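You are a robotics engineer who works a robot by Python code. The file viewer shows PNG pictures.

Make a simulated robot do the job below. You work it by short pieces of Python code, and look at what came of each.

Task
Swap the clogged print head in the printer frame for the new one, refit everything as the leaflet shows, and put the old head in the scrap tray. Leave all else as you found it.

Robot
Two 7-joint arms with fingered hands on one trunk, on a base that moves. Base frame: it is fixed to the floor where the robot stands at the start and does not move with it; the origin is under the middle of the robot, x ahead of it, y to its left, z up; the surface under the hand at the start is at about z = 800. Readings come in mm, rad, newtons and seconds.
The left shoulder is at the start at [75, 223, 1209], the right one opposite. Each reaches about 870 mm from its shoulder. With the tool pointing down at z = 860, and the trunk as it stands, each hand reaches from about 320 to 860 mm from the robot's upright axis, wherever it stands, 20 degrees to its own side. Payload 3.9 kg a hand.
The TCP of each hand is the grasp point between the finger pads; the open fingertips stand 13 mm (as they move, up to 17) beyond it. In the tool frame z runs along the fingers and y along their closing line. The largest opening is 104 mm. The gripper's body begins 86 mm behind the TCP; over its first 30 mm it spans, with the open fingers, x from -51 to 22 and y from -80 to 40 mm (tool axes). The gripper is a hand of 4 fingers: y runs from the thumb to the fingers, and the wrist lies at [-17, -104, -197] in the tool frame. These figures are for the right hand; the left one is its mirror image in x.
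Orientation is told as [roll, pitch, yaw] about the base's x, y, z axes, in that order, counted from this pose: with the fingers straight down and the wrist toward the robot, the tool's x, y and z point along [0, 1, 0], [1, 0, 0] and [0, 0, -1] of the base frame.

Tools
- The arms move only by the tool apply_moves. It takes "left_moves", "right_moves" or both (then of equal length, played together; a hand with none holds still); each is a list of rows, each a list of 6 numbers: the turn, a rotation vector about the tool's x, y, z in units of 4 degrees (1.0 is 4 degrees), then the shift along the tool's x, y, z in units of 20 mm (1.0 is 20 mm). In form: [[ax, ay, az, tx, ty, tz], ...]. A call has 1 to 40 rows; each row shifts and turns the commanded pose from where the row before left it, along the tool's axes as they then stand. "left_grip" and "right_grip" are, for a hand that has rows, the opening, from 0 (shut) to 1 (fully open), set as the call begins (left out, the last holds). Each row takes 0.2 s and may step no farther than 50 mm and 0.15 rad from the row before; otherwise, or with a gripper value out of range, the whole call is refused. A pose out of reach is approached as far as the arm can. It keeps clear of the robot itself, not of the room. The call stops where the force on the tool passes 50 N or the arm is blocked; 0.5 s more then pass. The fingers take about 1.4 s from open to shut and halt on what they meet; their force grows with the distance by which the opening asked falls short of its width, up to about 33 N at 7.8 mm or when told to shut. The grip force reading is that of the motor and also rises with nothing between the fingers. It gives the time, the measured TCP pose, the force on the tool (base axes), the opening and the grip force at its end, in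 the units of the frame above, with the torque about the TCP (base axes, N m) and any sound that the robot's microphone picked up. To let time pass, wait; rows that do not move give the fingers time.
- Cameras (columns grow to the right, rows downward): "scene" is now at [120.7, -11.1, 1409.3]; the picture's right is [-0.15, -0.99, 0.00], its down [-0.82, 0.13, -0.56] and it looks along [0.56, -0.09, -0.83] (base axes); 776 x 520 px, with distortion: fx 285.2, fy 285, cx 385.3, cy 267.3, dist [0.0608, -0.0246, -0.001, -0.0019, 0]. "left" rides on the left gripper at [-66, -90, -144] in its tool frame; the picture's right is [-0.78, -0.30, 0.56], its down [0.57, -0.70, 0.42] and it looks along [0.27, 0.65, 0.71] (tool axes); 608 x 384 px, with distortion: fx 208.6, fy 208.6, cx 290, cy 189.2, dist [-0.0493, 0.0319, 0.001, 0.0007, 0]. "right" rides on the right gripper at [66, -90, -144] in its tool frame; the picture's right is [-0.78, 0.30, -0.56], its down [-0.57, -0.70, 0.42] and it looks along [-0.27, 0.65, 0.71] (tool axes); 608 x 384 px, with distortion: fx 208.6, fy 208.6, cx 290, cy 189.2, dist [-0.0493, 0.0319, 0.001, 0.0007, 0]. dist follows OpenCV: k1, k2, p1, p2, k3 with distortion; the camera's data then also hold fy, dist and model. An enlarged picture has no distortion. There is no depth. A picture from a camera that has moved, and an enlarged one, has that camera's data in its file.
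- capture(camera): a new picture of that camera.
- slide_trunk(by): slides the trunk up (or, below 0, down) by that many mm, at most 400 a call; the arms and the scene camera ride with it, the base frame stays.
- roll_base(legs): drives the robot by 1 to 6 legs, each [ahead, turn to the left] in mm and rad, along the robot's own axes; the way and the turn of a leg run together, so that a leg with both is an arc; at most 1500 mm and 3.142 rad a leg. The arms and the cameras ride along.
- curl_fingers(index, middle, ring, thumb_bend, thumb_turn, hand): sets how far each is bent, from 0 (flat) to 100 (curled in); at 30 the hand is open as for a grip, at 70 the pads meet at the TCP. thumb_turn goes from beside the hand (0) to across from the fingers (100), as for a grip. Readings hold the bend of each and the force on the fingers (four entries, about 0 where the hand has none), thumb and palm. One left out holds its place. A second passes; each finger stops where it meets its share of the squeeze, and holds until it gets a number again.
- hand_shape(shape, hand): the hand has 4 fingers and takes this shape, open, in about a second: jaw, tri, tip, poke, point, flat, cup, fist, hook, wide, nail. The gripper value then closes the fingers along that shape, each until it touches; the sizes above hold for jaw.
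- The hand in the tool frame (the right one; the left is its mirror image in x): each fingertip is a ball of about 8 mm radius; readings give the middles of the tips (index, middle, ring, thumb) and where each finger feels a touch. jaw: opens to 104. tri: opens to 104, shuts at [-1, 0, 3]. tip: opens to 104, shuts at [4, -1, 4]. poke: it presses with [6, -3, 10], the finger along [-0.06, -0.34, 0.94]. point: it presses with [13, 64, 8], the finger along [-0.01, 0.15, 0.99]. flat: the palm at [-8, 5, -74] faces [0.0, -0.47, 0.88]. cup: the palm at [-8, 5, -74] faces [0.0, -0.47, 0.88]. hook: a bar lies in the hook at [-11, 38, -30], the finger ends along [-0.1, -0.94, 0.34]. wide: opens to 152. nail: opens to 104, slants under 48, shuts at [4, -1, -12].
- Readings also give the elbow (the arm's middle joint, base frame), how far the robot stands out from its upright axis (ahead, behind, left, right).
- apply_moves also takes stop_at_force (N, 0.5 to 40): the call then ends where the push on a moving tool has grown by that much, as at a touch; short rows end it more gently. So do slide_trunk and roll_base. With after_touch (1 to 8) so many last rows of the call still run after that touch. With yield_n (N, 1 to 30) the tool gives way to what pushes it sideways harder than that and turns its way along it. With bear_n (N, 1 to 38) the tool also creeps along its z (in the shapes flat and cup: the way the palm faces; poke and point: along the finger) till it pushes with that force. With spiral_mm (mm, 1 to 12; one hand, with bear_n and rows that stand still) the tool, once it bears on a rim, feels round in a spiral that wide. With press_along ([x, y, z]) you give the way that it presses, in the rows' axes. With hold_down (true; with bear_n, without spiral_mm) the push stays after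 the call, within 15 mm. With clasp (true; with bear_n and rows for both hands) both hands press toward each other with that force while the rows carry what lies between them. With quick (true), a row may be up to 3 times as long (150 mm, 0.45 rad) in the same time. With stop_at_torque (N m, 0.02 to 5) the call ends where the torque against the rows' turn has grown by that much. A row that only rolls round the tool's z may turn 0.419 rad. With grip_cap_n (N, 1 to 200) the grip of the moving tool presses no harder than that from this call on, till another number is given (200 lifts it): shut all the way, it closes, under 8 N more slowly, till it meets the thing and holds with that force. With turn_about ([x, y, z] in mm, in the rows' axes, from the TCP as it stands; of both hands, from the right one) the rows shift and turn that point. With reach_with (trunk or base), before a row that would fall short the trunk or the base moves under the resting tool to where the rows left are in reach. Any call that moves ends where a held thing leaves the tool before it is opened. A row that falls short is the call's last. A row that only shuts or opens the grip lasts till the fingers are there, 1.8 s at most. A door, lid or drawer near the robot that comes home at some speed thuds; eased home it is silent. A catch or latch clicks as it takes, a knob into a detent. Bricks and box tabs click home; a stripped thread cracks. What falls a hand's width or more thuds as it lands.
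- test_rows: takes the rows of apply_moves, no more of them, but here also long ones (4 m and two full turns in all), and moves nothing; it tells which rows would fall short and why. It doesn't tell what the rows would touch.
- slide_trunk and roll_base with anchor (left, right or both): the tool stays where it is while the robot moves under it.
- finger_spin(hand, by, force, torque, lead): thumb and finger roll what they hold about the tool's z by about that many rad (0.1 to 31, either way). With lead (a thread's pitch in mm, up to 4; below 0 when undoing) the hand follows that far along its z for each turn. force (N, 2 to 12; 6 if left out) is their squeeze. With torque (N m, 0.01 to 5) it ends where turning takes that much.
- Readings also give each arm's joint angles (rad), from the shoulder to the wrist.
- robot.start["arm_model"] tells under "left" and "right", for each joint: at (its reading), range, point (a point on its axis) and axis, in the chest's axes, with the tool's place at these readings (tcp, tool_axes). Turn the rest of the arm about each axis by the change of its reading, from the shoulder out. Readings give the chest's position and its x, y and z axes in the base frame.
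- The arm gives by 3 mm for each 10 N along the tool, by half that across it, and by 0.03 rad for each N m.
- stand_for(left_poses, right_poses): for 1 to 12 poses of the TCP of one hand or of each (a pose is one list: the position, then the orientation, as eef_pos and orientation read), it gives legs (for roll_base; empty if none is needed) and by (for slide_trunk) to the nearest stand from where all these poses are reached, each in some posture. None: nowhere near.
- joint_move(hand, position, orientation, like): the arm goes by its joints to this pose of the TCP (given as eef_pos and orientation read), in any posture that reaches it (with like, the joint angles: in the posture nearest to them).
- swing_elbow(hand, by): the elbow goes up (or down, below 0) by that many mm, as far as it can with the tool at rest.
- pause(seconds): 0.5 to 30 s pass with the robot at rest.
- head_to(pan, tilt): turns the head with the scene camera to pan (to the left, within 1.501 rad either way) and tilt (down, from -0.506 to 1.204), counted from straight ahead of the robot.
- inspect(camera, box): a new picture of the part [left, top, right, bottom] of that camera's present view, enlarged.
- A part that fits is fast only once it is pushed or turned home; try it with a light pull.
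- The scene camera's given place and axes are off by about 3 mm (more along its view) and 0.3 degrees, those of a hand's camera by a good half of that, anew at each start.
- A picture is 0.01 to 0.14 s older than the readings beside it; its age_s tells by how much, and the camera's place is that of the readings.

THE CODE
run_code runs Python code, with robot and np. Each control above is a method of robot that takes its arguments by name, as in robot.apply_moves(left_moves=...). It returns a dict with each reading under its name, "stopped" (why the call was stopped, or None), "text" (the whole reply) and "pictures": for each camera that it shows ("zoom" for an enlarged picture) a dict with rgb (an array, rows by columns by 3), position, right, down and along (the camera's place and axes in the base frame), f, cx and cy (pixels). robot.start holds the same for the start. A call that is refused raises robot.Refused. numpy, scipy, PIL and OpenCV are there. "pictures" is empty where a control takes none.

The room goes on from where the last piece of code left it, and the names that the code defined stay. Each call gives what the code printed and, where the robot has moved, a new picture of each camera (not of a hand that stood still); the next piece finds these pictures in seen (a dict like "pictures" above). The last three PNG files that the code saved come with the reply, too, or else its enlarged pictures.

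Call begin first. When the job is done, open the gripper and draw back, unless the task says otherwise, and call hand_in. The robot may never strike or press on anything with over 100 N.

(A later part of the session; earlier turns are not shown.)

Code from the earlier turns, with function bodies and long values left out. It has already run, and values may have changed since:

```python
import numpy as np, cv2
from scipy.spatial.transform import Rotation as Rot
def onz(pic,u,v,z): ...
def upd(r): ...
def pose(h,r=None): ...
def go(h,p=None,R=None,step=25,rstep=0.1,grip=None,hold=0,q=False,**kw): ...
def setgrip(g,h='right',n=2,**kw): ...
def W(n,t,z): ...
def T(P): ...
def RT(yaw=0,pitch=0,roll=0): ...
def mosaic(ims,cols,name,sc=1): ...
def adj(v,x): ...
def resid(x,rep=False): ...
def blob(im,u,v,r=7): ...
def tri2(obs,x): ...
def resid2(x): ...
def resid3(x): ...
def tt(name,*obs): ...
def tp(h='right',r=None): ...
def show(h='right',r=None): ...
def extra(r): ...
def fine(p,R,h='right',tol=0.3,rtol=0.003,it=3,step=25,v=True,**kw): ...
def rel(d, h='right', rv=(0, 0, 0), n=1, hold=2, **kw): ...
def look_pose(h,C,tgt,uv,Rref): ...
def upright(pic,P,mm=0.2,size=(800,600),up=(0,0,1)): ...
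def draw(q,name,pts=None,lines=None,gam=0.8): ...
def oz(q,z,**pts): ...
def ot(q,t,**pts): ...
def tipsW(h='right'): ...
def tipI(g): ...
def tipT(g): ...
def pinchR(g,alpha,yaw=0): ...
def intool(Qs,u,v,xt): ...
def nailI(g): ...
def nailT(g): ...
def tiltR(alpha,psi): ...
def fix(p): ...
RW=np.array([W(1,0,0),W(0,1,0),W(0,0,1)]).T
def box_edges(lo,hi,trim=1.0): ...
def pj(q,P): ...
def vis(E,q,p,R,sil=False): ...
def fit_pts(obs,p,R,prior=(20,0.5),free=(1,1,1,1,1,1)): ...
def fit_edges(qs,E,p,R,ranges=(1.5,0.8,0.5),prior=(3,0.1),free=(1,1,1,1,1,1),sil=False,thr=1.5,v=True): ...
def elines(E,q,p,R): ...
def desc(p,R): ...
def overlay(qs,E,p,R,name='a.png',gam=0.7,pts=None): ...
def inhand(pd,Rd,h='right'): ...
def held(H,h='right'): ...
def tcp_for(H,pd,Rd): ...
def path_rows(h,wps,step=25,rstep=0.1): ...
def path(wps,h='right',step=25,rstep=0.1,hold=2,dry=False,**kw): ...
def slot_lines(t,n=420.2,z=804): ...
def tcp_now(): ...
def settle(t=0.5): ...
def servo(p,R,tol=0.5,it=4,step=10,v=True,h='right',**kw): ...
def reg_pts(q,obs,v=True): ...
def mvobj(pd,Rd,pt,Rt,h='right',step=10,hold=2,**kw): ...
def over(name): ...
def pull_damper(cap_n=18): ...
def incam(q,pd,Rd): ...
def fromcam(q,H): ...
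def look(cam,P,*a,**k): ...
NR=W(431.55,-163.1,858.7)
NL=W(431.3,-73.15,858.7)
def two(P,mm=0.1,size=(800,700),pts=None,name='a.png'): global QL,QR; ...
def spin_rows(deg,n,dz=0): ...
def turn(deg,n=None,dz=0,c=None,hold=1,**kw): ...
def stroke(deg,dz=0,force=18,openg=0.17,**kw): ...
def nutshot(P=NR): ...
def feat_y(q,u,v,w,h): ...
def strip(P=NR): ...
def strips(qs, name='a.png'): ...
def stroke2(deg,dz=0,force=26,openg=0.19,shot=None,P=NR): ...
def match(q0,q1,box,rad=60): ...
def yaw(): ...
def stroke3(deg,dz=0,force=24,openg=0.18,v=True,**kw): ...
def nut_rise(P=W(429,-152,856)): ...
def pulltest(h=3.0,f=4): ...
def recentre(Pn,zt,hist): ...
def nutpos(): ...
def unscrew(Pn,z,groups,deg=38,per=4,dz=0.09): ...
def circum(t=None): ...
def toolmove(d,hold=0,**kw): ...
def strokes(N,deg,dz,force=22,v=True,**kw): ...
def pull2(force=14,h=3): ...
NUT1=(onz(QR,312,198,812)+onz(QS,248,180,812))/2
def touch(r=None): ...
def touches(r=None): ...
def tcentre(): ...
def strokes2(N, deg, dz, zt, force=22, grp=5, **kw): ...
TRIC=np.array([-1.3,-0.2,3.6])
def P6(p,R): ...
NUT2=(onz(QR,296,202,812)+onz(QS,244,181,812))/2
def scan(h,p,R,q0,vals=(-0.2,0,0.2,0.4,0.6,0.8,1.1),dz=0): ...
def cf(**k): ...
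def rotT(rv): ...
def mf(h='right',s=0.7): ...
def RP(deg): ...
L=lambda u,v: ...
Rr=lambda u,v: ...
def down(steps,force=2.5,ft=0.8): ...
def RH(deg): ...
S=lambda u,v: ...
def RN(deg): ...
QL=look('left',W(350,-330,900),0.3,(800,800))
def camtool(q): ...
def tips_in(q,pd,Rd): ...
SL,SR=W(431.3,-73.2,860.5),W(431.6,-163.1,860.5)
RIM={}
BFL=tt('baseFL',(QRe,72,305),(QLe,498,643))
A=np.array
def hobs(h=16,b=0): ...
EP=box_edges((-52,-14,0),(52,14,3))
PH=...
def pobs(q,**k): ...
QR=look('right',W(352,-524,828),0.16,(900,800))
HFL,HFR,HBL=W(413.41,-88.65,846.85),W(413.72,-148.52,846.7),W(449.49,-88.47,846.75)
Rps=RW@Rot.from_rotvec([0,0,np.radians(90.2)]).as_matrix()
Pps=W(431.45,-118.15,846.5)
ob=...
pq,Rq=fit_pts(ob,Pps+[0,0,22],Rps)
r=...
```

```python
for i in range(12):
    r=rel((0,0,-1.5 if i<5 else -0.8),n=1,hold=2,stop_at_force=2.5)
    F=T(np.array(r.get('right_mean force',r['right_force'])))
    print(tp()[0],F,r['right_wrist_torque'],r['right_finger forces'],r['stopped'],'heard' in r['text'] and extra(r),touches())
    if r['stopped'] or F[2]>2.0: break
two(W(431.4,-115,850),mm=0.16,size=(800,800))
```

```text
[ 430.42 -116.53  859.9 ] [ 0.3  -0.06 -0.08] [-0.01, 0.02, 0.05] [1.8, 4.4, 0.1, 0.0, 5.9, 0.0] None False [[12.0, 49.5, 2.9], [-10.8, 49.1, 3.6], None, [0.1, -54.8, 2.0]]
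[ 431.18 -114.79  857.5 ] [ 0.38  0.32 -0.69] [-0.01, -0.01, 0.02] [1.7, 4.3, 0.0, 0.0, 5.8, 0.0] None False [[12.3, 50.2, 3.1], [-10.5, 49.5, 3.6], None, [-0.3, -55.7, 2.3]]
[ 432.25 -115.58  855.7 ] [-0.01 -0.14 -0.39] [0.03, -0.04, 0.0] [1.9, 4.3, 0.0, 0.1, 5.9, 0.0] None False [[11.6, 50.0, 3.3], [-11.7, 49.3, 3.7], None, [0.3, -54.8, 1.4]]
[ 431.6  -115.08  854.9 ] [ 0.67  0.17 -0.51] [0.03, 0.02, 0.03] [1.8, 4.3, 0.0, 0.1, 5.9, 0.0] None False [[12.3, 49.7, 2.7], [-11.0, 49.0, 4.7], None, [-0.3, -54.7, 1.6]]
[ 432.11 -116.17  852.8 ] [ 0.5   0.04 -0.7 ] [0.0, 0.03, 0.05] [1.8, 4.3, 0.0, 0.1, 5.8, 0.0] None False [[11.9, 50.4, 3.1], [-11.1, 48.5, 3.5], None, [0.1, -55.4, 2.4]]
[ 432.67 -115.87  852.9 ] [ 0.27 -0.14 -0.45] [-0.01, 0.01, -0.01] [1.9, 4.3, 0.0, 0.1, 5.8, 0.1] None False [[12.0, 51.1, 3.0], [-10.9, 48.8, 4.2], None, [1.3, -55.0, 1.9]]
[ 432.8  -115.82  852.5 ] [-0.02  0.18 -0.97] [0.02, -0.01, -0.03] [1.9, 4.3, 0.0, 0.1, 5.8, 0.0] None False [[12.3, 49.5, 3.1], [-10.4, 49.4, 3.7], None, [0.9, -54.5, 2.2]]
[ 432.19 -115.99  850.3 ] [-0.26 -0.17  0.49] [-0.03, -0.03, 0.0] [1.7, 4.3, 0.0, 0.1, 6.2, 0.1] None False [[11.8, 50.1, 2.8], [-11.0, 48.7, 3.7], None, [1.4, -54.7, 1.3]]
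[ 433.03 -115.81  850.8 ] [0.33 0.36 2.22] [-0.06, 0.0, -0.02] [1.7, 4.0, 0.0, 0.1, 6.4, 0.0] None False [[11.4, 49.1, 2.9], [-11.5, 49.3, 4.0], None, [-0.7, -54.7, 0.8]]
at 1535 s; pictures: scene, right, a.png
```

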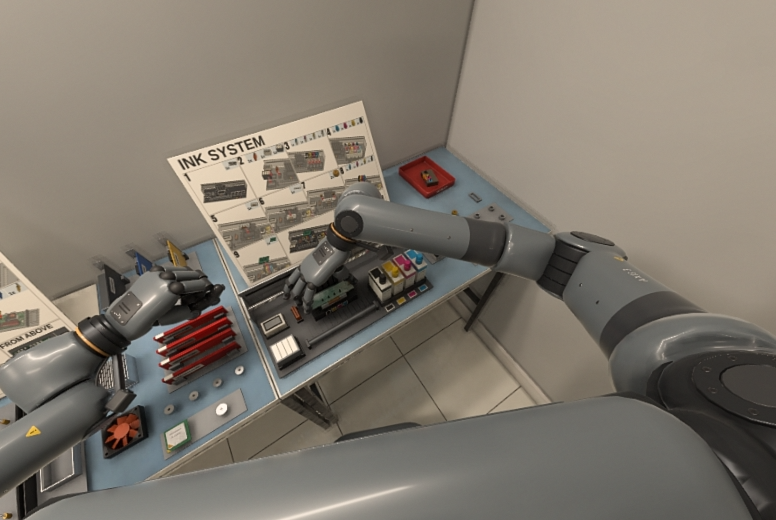

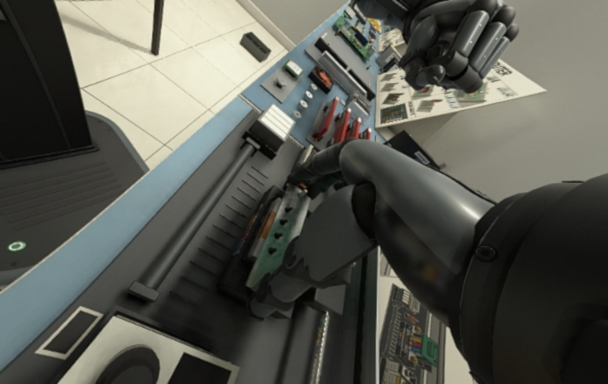

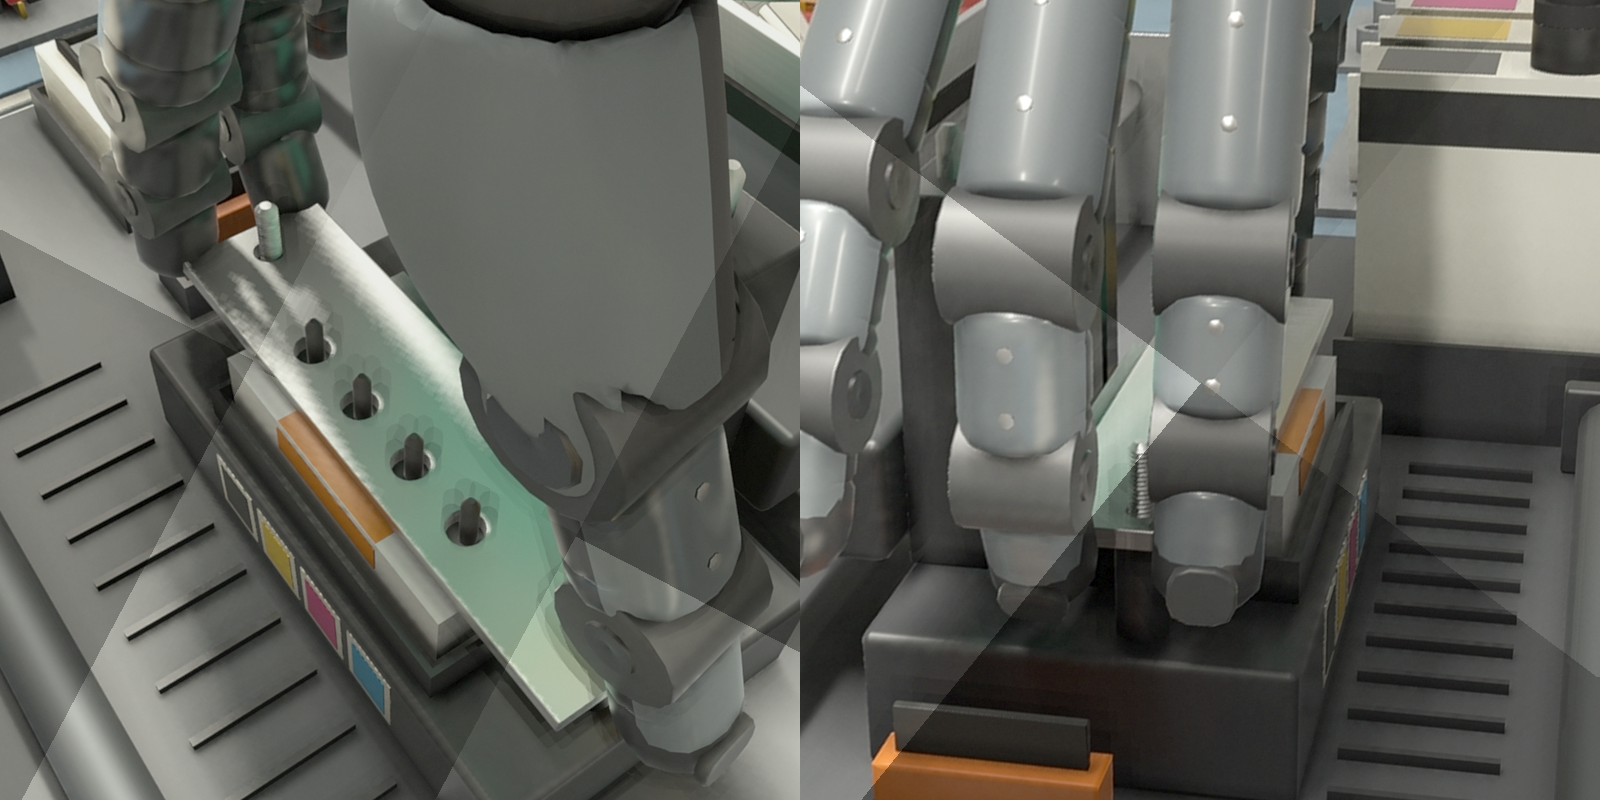

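```python
r=rel((-0.4,-0.6,0.4),hold=2);show()
cf(index=25,middle=26,thumb_bend=24)
print(mf(),touches())
r=rel((0,0,60),n=6,hold=2,stop_at_force=2.5);show()
two(W(431.4,-118,850),mm=0.15,size=(800,800))
```

```text
right ntz [ 431.29 -116.03  851.4 ] ori [-0.004, -0.014, 1.579] F [0.42 0.47 1.2 ] Tq [-0.04 -0.   -0.01] gap 102.3 gf 6.3 ff [1.8, 4.4, 0.0, 0.0, 5.9, 0.0] stop None | right joints allow a turn about the tool's z of: [2.618, -2.618]
[26.0, 26.0, 15.0, 15.0, 98.0] gap 116.0 [[13.5, 65.3, -0.5], [-10.9, 66.4, 3.4], [-37.9, 80.4, -9.1], [-0.5, -66.2, -1.5]] ff [0.1, 0.0, 0.1, 0.0, 0.0, 0.0] gf 0.0 |  []
[-0.08  0.05 -0.1 ] [None, None, None, None]
right ntz [ 431.72 -115.56  911.1 ] ori [-0.005, -0.015, 1.578] F [-0.09  0.8   0.2 ] Tq [-0.01 -0.01 -0.01] gap 115.4 gf 0.1 ff [0.0, 0.1, 0.0, 0.1, 0.0, 0.0] stop None | right joints allow a turn about the tool's z of: [2.269, -2.618]
at 1541 s; pictures: scene, right, a.png
```

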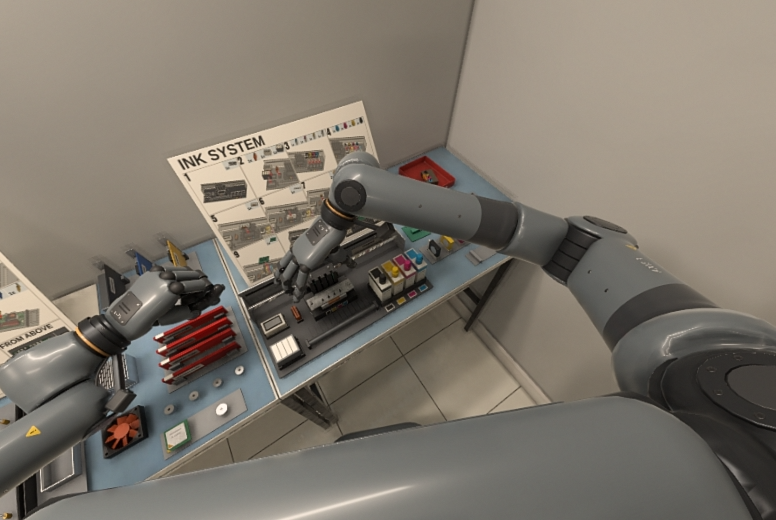

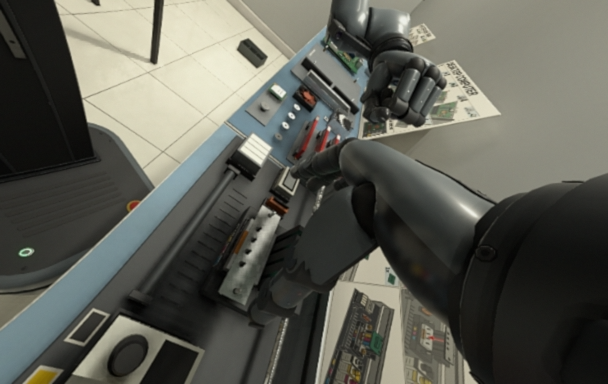

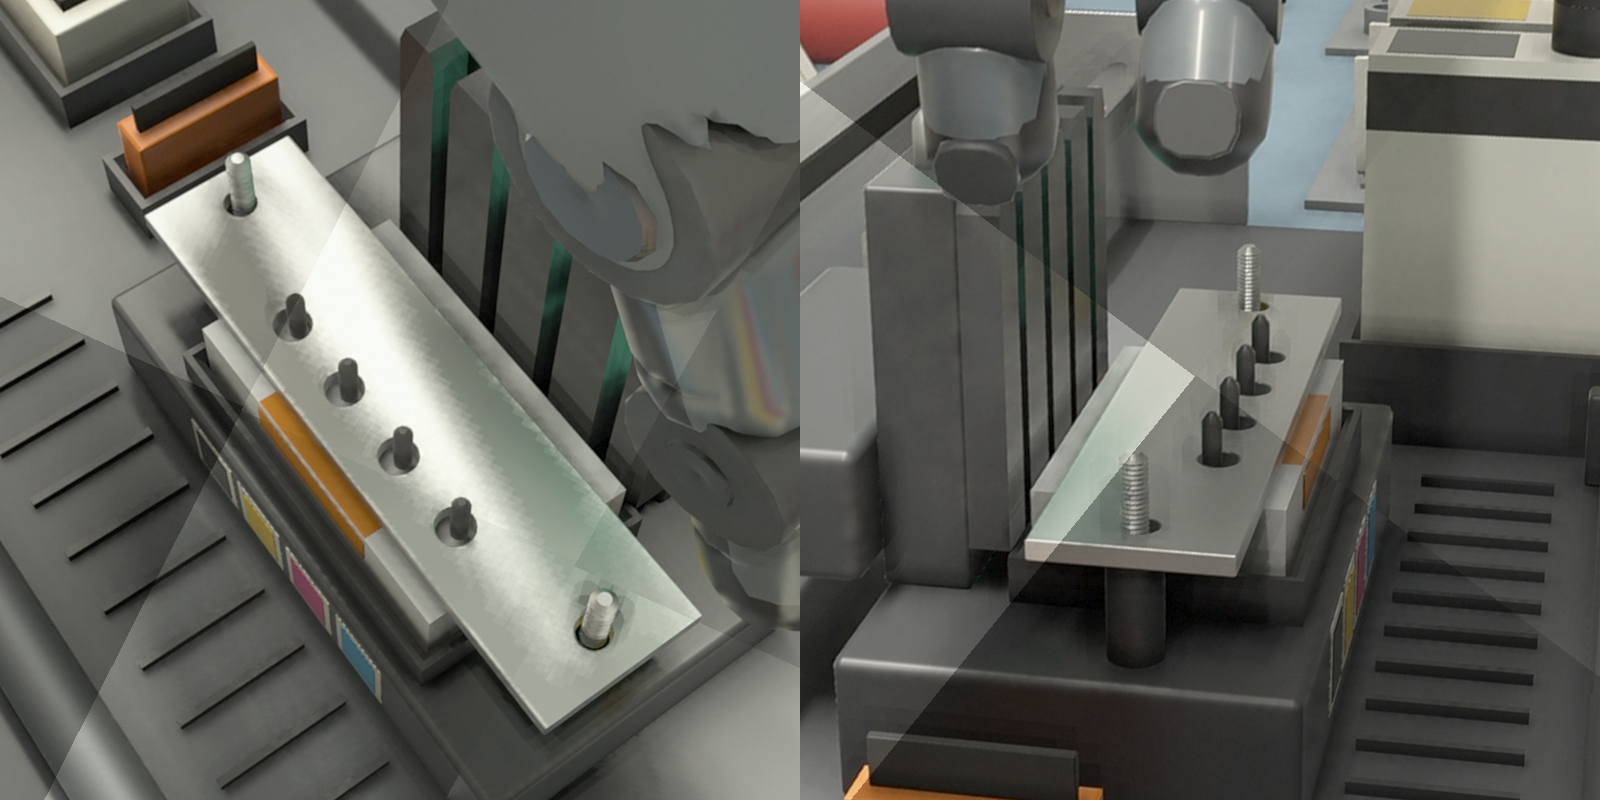

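```python
reg_pts(QR,[(SL,(236,158)),(SR,(604,598)),(HFR,(427,622)),(HFL,(202,330)),(HBL,(389,220)),(BFL,(112,303))])
reg_pts(QL,[(SL,(333,453)),(SR,(448,245)),(RIM['BL'],(207,557)),(BFL,(498,704)),(HFR,(543,362)),(HBL,(231,490))])
ob=pobs(QR,sA=(240,204),h1=(293,322),h2=(345,387),h3=(399,455),h4=(455,527),sB=(594,634),cA=(144,214),cB=(291,136),cC=(547,728),cD=(701,615))+pobs(QL,cA=(437,557),cB=(225,542),cC=(542,298),cD=(381,289))
pq,Rq=fit_pts(ob,Pps,Rps);print(T(pq),np.degrees(Rot.from_matrix(RW.T@Rq@Rps.T@RW).as_rotvec()))
print('stud holes',T(pq+Rq@A(PH['sA'])),T(pq+Rq@A(PH['sB'])))
print(T(NUT1),T(NUT2),TRIC,T(NL),T(NR))
```

```text
reg right [-0.97 -0.35  0.08] res [ 0.04  0.01 -0.19 -0.03  0.1   0.3  -0.15 -0.03 -0.03 -0.07  0.22 -0.17]
reg left [-0.01 -1.48 -0.12] res [-0.03 -0.16  0.12  0.18  0.23 -0.16 -0.06  0.02 -0.14 -0.11 -0.11  0.23]
pt rms mm 0.18
[ 430.74 -118.7   846.75] [-0.06  0.81 -0.03]
stud holes [430.65 -73.69 849.7 ] [ 430.91 -163.69  849.79]
[ 501.44 -492.95  812.  ] [ 502.07 -546.72  812.  ] [-1.3 -0.2  3.6] [431.3  -73.15 858.7 ] [ 431.55 -163.1   858.7 ]
at 1541 s; pictures: none, as the robot has not moved
```

```python
p,R=pose('right')
r=path([(p+[0,0,48],R),(W(440,-250,960),RT(np.radians(45))),(W(470,-430,950),RT(np.radians(-10)))],hold=0)
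r=upd(robot.hand_shape(shape='tri',hand='right'));r=setgrip(0.3,n=5,grip_cap_n=12);print(r['right_finger_gap'],r['right_fingertips'],r['right_joint angles'],r['right_elbow'])
Rn1=RT(np.radians(-20))
def overnut(Pn,R,h): return Pn-R@np.array([TRIC[0],TRIC[1],0])+[0,0,h]
r=path([(overnut(NUT1,Rn1,30),Rn1)],step=20)
QR=look('right',NUT1,0.1,(800,800));QS=look('scene',NUT1,0.15,(800,800))
def ring(P,rad,R=np.eye(3)): return [P+R@np.array([rad*np.cos(a),rad*np.sin(a),0]) for a in np.linspace(0,2*np.pi,40)]
mosaic([draw(q,'a.png',lines=[ring(NUT1,8),ring(NUT1-[0,0,12],8)],pts=[NUT1]) for q in(QR,QS)],2,'a.png')
```

```text
right ntz [ 470.69 -429.3   949.7 ] ori [0.006, 0.0, -0.172] F [-0.04 -0.09  0.8 ] Tq [-0.02 -0.   -0.01] gap 115.5 gf 0.1 ff [0.0, 0.0, 0.0, 0.1, 0.0, 0.0] stop None | right joints allow a turn about the tool's z of: [2.269, -3.491]
30.5 [[9.3, 23.1, 4.2], [-11.4, 23.4, 3.2], [-29.8, -6.2, -52.7], [0.1, -24.1, 2.8]] [0.595, 1.084, -0.679, 2.012, 0.815, -1.147, 0.705] [220.9, -453.9, 1100.9]
right ntz [ 500.16 -494.45  841.7 ] ori [-0.006, 0.001, -0.354] F [-0.02 -1.3   0.1 ] Tq [0.01 0.04 0.01] gap 30.6 gf 0.1 ff [0.0, 0.1, 0.0, 0.0, 0.0, 0.0] stop None | right joints allow a turn about the tool's z of: [2.094, -1.571]
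at 1551 s; pictures: scene, right, a.png
```

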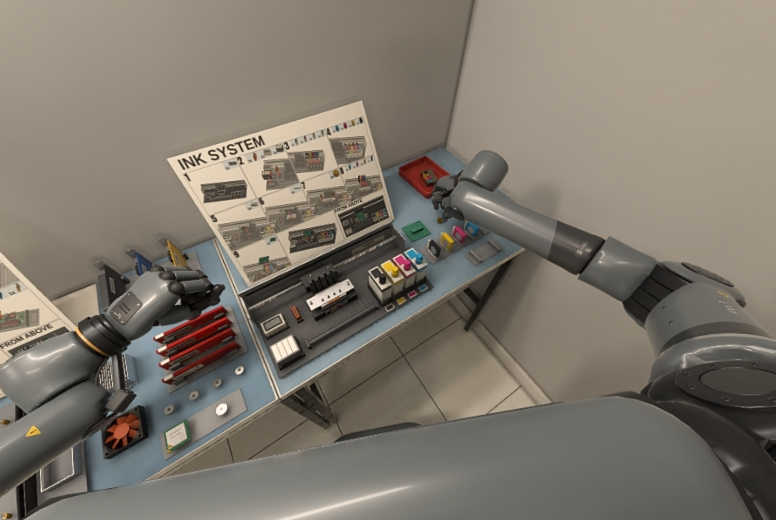

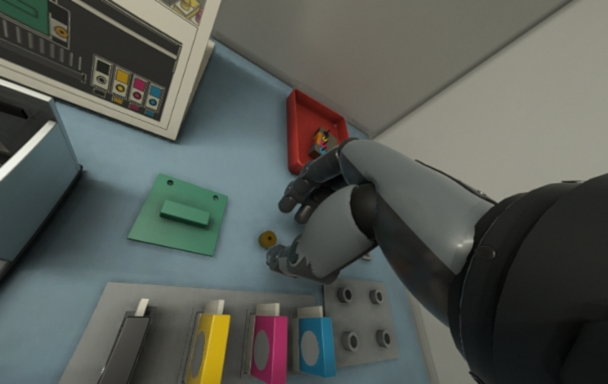

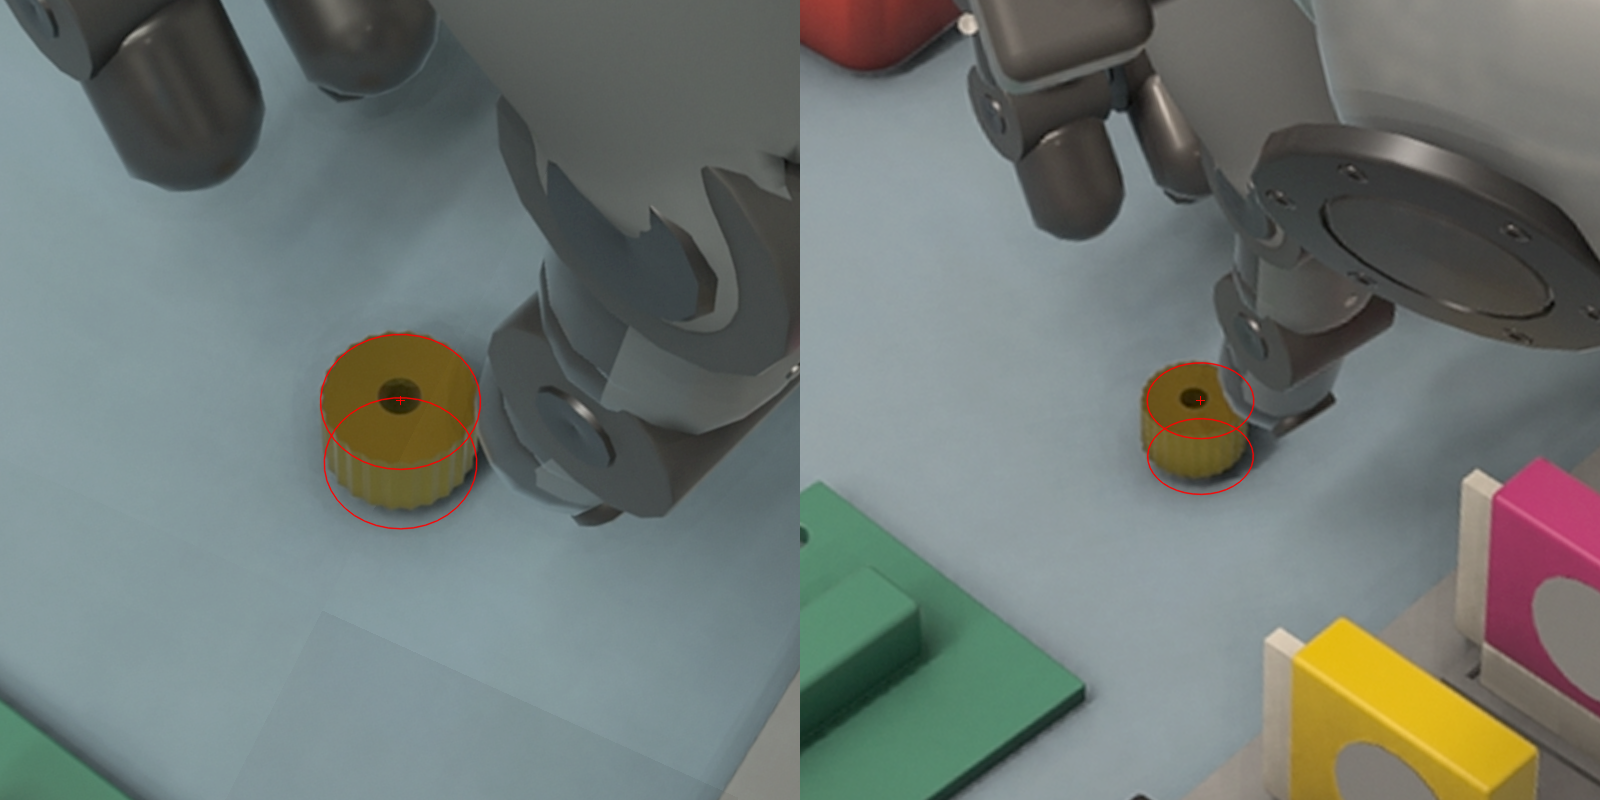

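```python
Pn=onz(QR,399,396,812);pt1,Rt1=camtool(QR)
d=overnut(Pn,Rt1,1.8)-pt1;print(T(d))
r=setgrip(0.25,n=2)
r=rel(T(d),n=6,hold=2,stop_at_force=2);show()
QR=look('right',NUT1,0.1,(800,800));Qb=QR
r=setgrip(0.0,n=3,grip_cap_n=10);show();print(touches(),tcentre())
r=rel((0,0,15),n=4,hold=2);show();print(touches(),tcentre())
QR=look('right',NUT1+[0,0,15],0.1,(800,800))
mosaic([draw(q,'a.png') for q in(Qb,QR)],2,'a.png')
```

```text
[  0.15   2.79 -27.99]
right ntz [ 503.77 -489.91  815.4 ] ori [-0.006, 0.001, -0.354] F [-0.24 -0.55  0.2 ] Tq [-0.01  0.01  0.03] gap 26.2 gf 0.1 ff [0.0, 0.0, 0.0, 0.0, 0.0, 0.0] stop None | right joints allow a turn about the tool's z of: [2.094, -1.571]
right ntz [ 503.81 -489.82  815.3 ] ori [-0.006, 0.001, -0.354] F [ 0.76 -0.    0.1 ] Tq [0.   0.01 0.02] gap 9.6 gf 9.9 ff [4.3, 4.9, 0.0, 0.1, 8.4, 0.1] stop None | right joints allow a turn about the tool's z of: [2.094, -1.571]
[[4.2, 6.6, 3.0], [-6.9, 6.3, 3.1], None, [0.6, -5.5, 2.2]] [-1.22  1.63]
right ntz [ 503.84 -491.25  829.3 ] ori [-0.006, 0.001, -0.354] F [-0.   -0.76 -0.6 ] Tq [-0.04 -0.01 -0.02] gap 9.2 gf 9.9 ff [3.9, 4.9, 0.1, 0.0, 8.1, 0.0] stop None | right joints allow a turn about the tool's z of: [2.094, -1.571]
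[[3.6, 6.2, 3.1], [-6.9, 6.0, 3.2], None, [0.2, -5.6, 2.2]] [-1.56  1.3 ]
at 1557 s; pictures: scene, right, a.png
```

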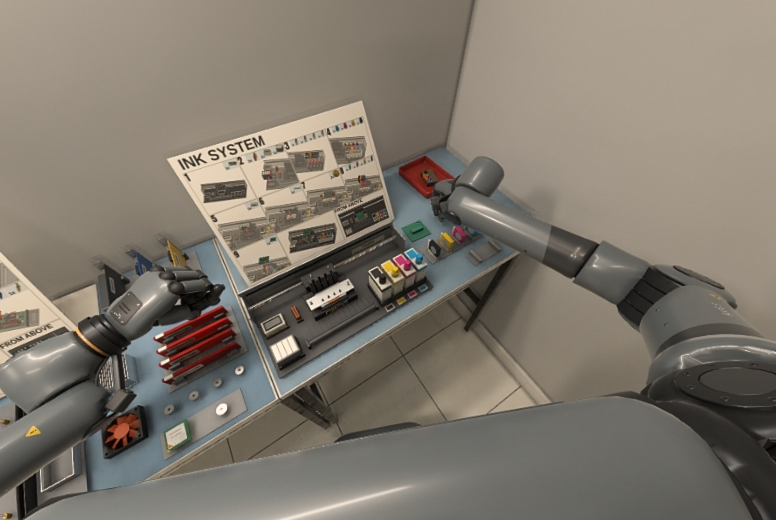

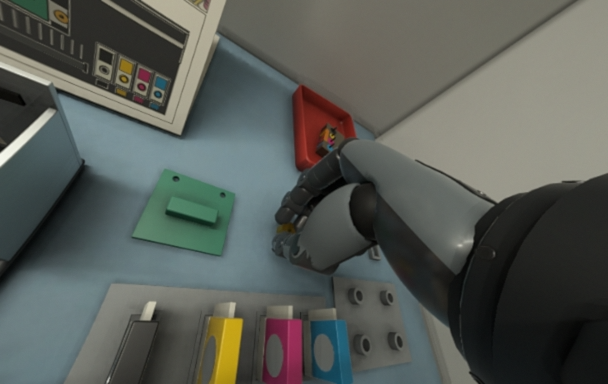

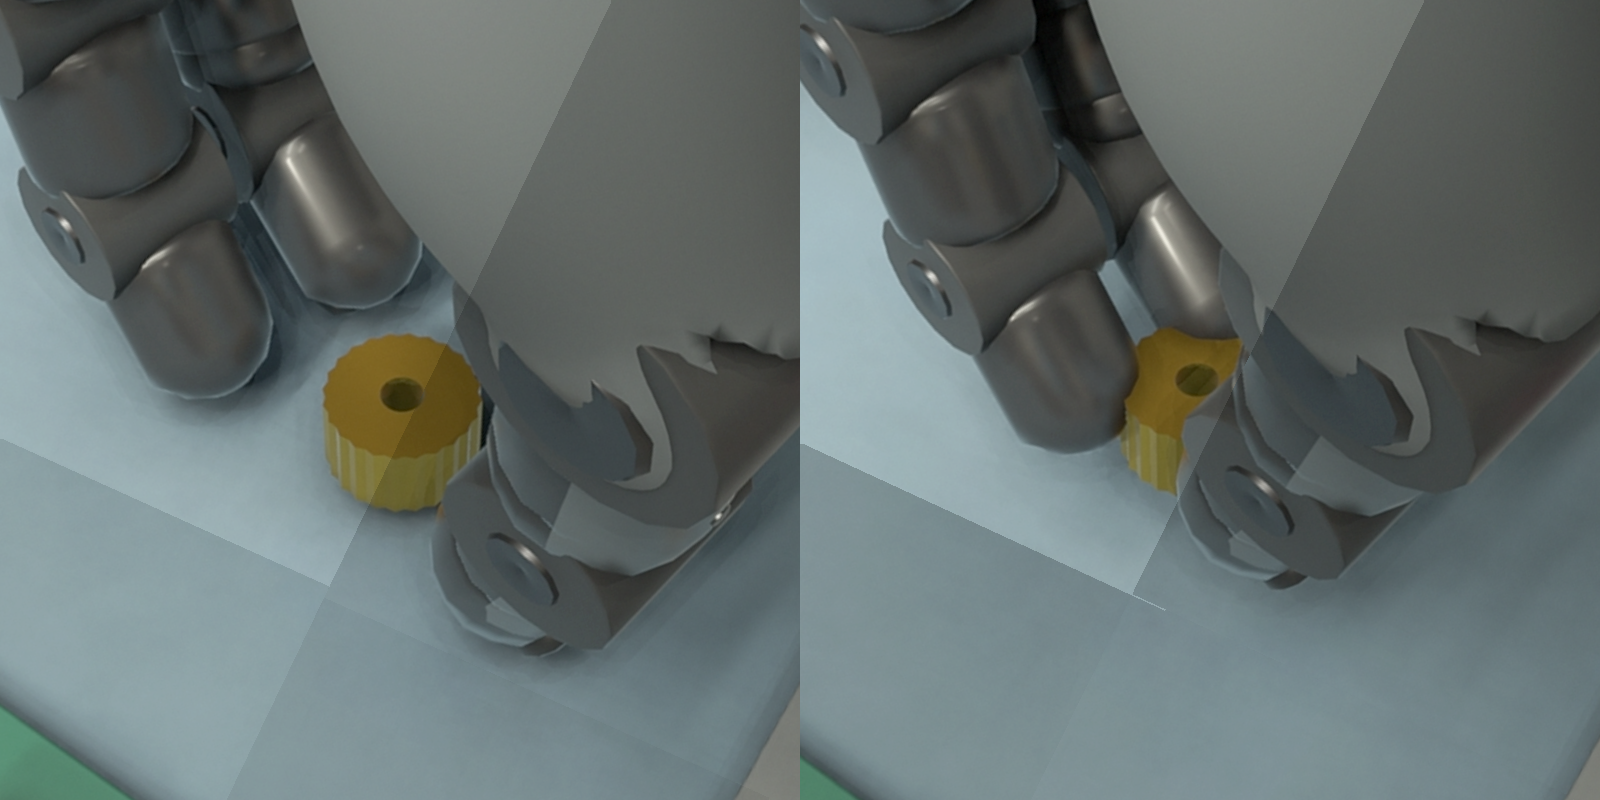

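```python
p,R=pose('right');Rr_=RT(np.radians(-30))
r=path([(p+[0,0,115],R),(W(450,-300,950),Rr_),(overnut(SR,Rr_,85),Rr_)],step=20,hold=0);print(touches(),r['right_joint angles'],r['right_elbow'])
r=go('right',SR-Rr_@A([-1.4,1.4,0])+[0,0,21],Rr_,step=12,hold=2,q=True,stop_at_force=2);show();print(touches(),tcentre())
two(SR+[0,0,5],mm=0.1,size=(800,800))
```

```text
right ntz [ 431.88 -162.09  945.7 ] ori [-0.002, 0.001, -0.52] F [0.62 0.17 0.9 ] Tq [0.01 0.02 0.  ] gap 9.2 gf 10.2 ff [4.1, 5.2, 0.0, 0.0, 7.9, 0.0] stop None | right joints allow a turn about the tool's z of: [0.175, -4.712]
[[3.5, 6.4, 3.3], [-7.6, 5.6, 3.4], None, [0.1, -5.3, 1.5]] [0.77, 0.483, -1.121, 2.175, 0.274, -1.888, 1.51] [294.8, -304.5, 1024.7]
right ntz [ 430.29 -161.5   880.6 ] ori [-0.002, 0.003, -0.527] F [0.07 0.41 0.7 ] Tq [-0.   -0.03  0.02] gap 7.6 gf 9.5 ff [3.9, 5.7, 0.0, 0.0, 8.0, 0.1] stop None | right joints allow a turn about the tool's z of: [0.349, -4.712]
[[4.1, 6.7, 3.5], [-7.0, 5.8, 2.9], None, [0.5, -6.0, 2.3]] [-1.05  1.3 ]
at 1565 s; pictures: scene, right, a.png
```

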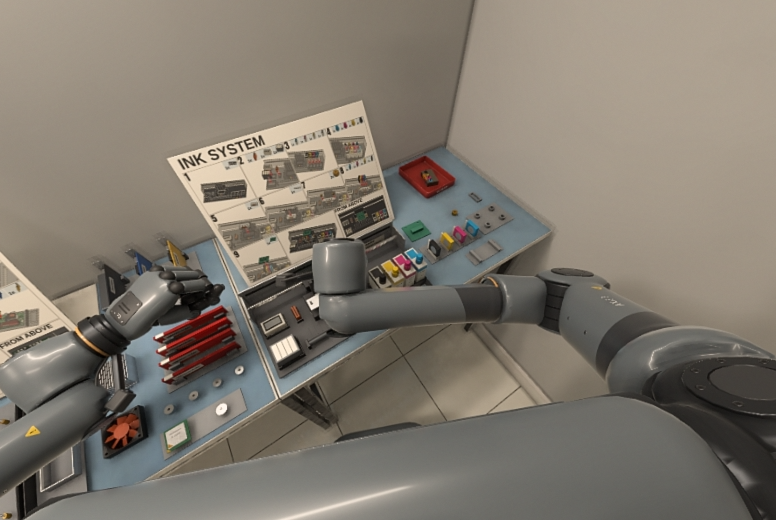

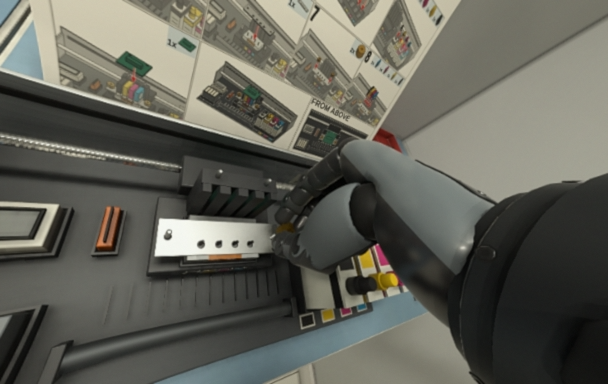

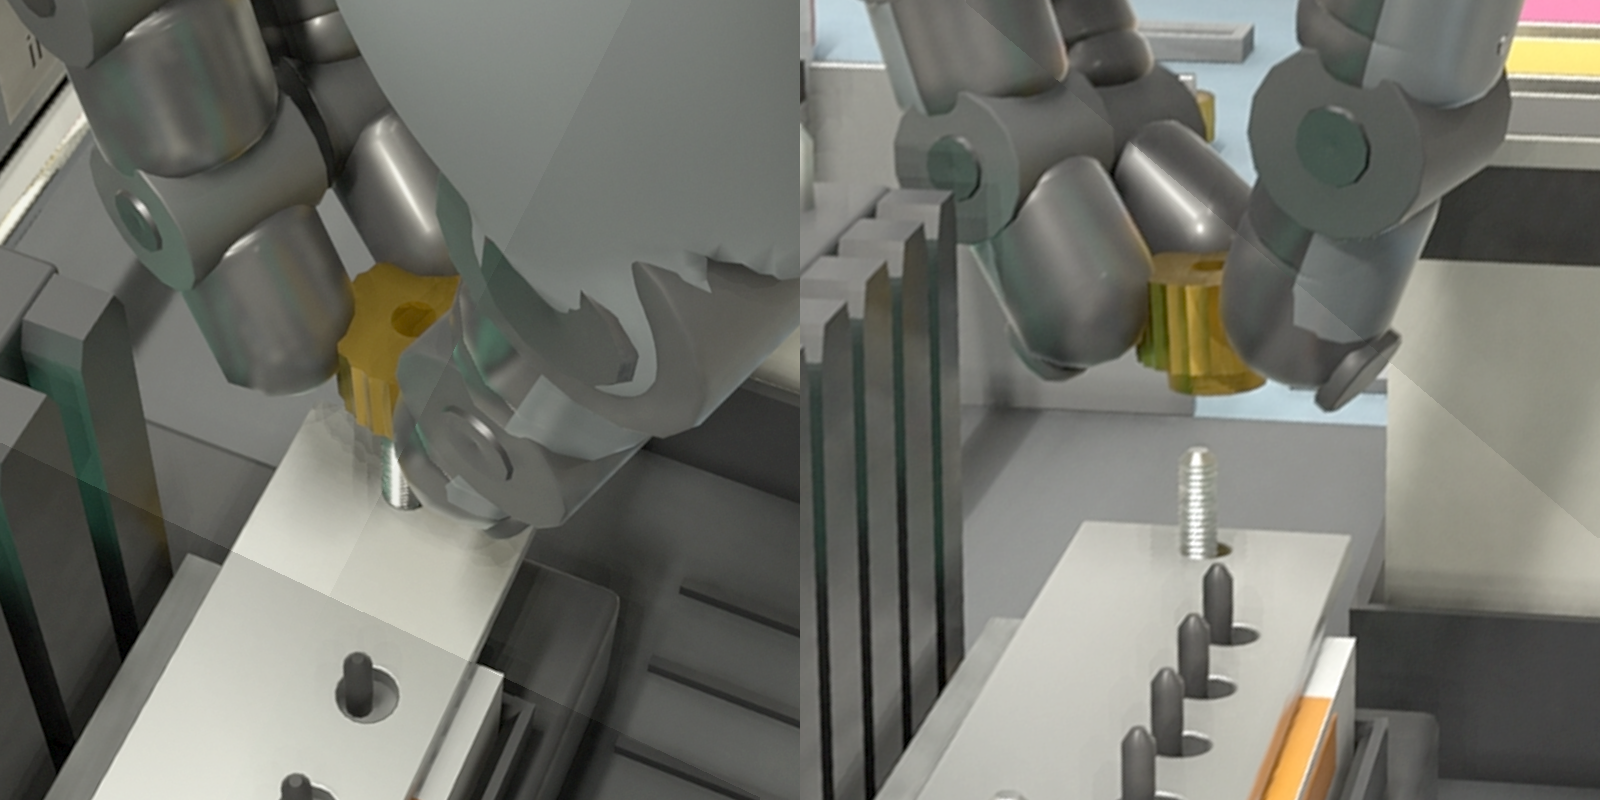

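```python
SP={'K':W(425.59,-97.35,856.75),'Y':W(425.63,-111.3,856.8),'M':W(425.67,-125.3,856.85),'C':W(425.7,-139.3,856.9)}
HBR=W(449.7,-148.4,846.7)
reg_pts(QR,[(SP['C'],(357,658)),(SP['M'],(295,779)),(HFR,(503,673)),(HBR,(188,554))])
reg_pts(QL,[(SR,(398,450)),(SP['C'],(418,565)),(SP['M'],(393,615)),(SP['Y'],(367,669)),(SP['K'],(337,728)),(HFR,(555,638))])
Pt=tt('nut top',(QR,417,318),(QL,415,264));print('offset',T(Pt-SR))
print('stud base in QR',pj(QR,SR-[0,0,10.8]),'hub',pj(QL,Pt-[0,0,12]))
pt1,Rt1=camtool(QR);print('nut top in tool',Rt1.T@(Pt-pt1))
```

```text
reg right [0.01 0.15 0.65] res [-0.03 -0.04 -0.08  0.14 -0.    0.1   0.1  -0.2 ]
reg left [-0.17  0.    0.23] res [ 0.04 -0.02 -0.03 -0.1   0.   -0.04 -0.05  0.02  0.06  0.02 -0.02  0.12]
nut top [ 430.01 -163.37  879.78] [0.03, 0.03]
offset [-1.59 -0.27 19.28]
stud base in QR [[400.66 488.54]] hub [[414.53 380.25]]
nut top in tool [-1.86  0.81  1.4 ]
at 1565 s; pictures: none, as the robot has not moved
```

```python
r=rel((1.7,0.3,-6),n=3,hold=2,stop_at_force=1.5);show()
two(SR+[0,0,5],mm=0.1,size=(800,800))
```

```text
right ntz [ 431.78 -160.08  875.1 ] ori [-0.002, 0.003, -0.527] F [-0.55  1.   -0.2 ] Tq [-0.01  0.03 -0.02] gap 7.6 gf 10.4 ff [3.9, 5.8, 0.0, 0.0, 8.1, 0.1] stop None | right joints allow a turn about the tool's z of: [0.349, -4.712]
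at 1566 s; pictures: scene, right, a.png
```

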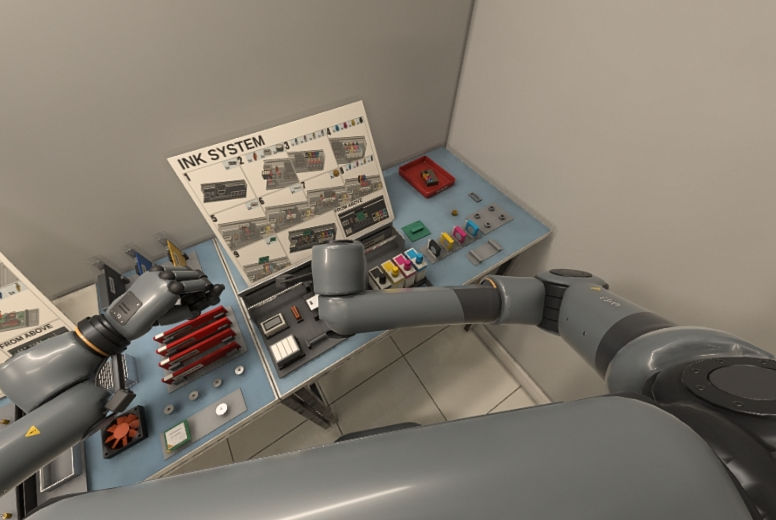

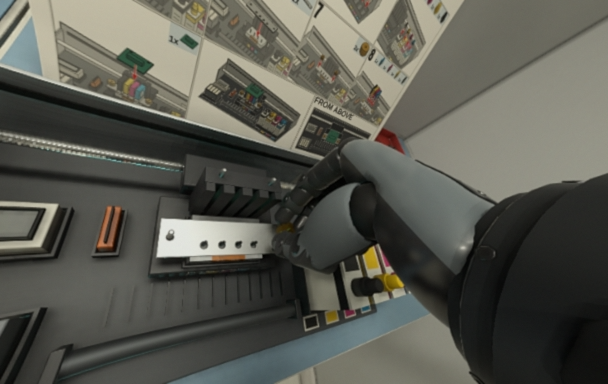

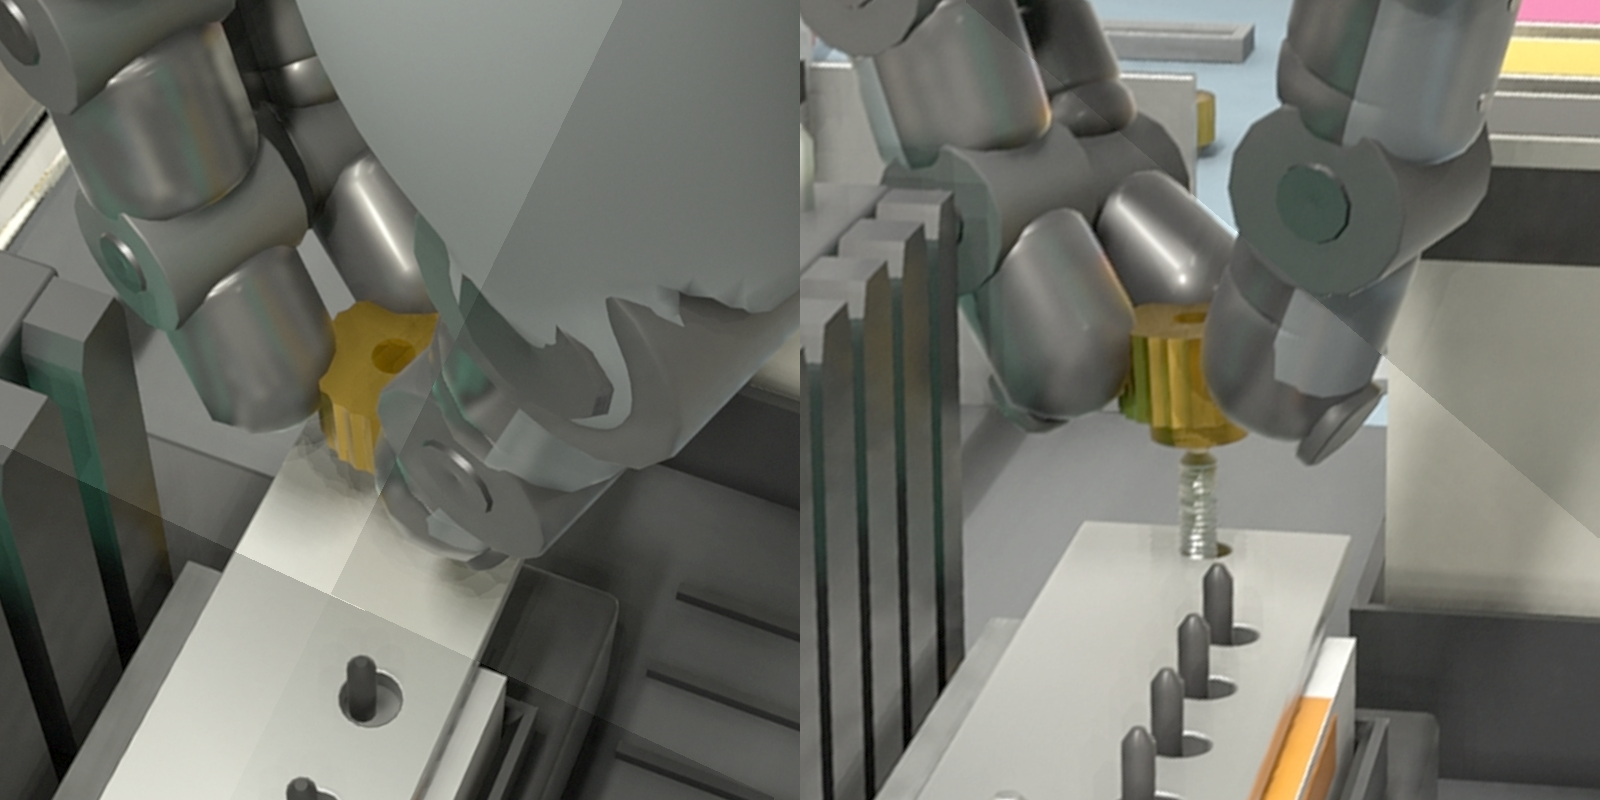

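```python
reg_pts(QR,[(SP['C'],(360,661)),(SP['M'],(300,783)),(HFR,(506,676)),(HBR,(188,562))])
reg_pts(QL,[(SR,(398,450)),(SP['C'],(418,565)),(SP['M'],(393,615)),(SP['Y'],(367,669)),(SP['K'],(337,728)),(HFR,(555,638))])
Pt=tt('nut top',(QR,394,355),(QL,397,316));off=T(Pt-SR);print('offset',off)
rel((-0.5*off[0],-off[1],-1),hold=2,stop_at_force=1.5)
def creep(N,d=1.0,fz=1.5,stop=2.5):
    for i in range(N):
        r=rel((0,0,-d),n=1,hold=3,stop_at_force=stop)
        F=T(np.array(r.get('right_mean force',r['right_force'])))
        print(tp()[0],F,r['right_finger forces'],bool(r['stopped']),'heard' in r['text'] and extra(r),touches())
        if r['stopped'] or F[2]>fz: break
    return r
r=creep(12)
two(SR+[0,0,0],mm=0.1,size=(800,800))
```

```text
reg right [ 0.08 -0.15  0.72] res [-0.01 -0.03 -0.08  0.12 -0.01  0.09  0.1  -0.2 ]
reg left [-0.16  0.02  0.23] res [ 0.04 -0.02 -0.02 -0.1  -0.   -0.04 -0.05  0.02  0.05  0.02 -0.01  0.12]
nut top [ 431.7  -162.13  874.72] [0.13, 0.13]
offset [ 0.1   0.97 14.22]
[ 431.98 -162.13  872.6 ] [-0.04 -0.01  0.28] [4.8, 5.1, 0.1, 0.0, 8.2, 0.0] False False [[4.1, 5.9, 3.4], [-7.4, 5.6, 2.5], None, [0.2, -5.9, 2.5]]
[ 431.83 -161.96  871.9 ] [-0.1   0.05 -0.36] [4.8, 5.2, 0.0, 0.1, 8.2, 0.0] False False [[4.1, 5.4, 4.0], [-7.0, 6.8, 2.8], None, [0.1, -6.1, 3.1]]
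[ 431.79 -162.05  871.9 ] [-0.29  0.04 -0.58] [4.8, 5.2, 0.0, 0.1, 8.2, 0.0] False False [[3.4, 5.7, 3.8], [-7.4, 6.2, 2.9], None, [-0.7, -5.7, 2.4]]
[ 431.3  -161.18  871.6 ] [-0.01 -0.03 -0.18] [4.7, 5.2, 0.1, 0.0, 8.2, 0.1] False False [[4.4, 5.7, 4.5], [-6.6, 5.7, 3.0], None, [0.6, -5.6, 3.1]]
[ 430.68 -161.35  870.  ] [0.32 0.59 0.33] [5.0, 5.1, 0.0, 0.1, 8.2, 0.1] False False [[3.8, 5.1, 3.2], [-6.8, 5.8, 3.4], None, [0.0, -5.9, 2.8]]
[ 431.48 -162.02  868.8 ] [0.2  0.43 0.04] [5.0, 4.6, 0.0, 0.0, 7.8, 0.1] False False [[4.0, 6.3, 3.4], [-6.5, 6.2, 3.0], None, [0.3, -6.1, 3.1]]
[ 431.73 -161.69  866.8 ] [-0.18  0.11 -0.11] [4.9, 4.8, 0.0, 0.1, 7.9, 0.0] False False [[3.8, 5.9, 4.3], [-6.7, 5.6, 2.3], None, [0.5, -6.2, 2.8]]
[ 431.85 -160.66  864.  ] [-0.5   0.22 -1.08] [4.7, 4.3, 0.0, 0.1, 8.0, 0.1] False False [[4.1, 6.1, 3.5], [-6.4, 5.9, 3.3], None, [0.0, -6.4, 3.1]]
[ 431.85 -160.66  863.8 ] [-1.17 -0.04 -0.19] [4.7, 4.6, 0.0, 0.0, 8.0, 0.0] False False [[4.2, 5.5, 4.6], [-7.2, 5.8, 2.7], None, [0.1, -6.3, 3.9]]
[ 431.71 -161.25  864.4 ] [-0.74 -0.34  1.58] [5.1, 4.4, 0.1, 0.0, 7.8, 0.0] False False [[4.2, 6.0, 3.7], [-6.5, 6.3, 4.5], None, [0.0, -5.4, 2.4]]
at 1577 s; pictures: scene, right, a.png
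```

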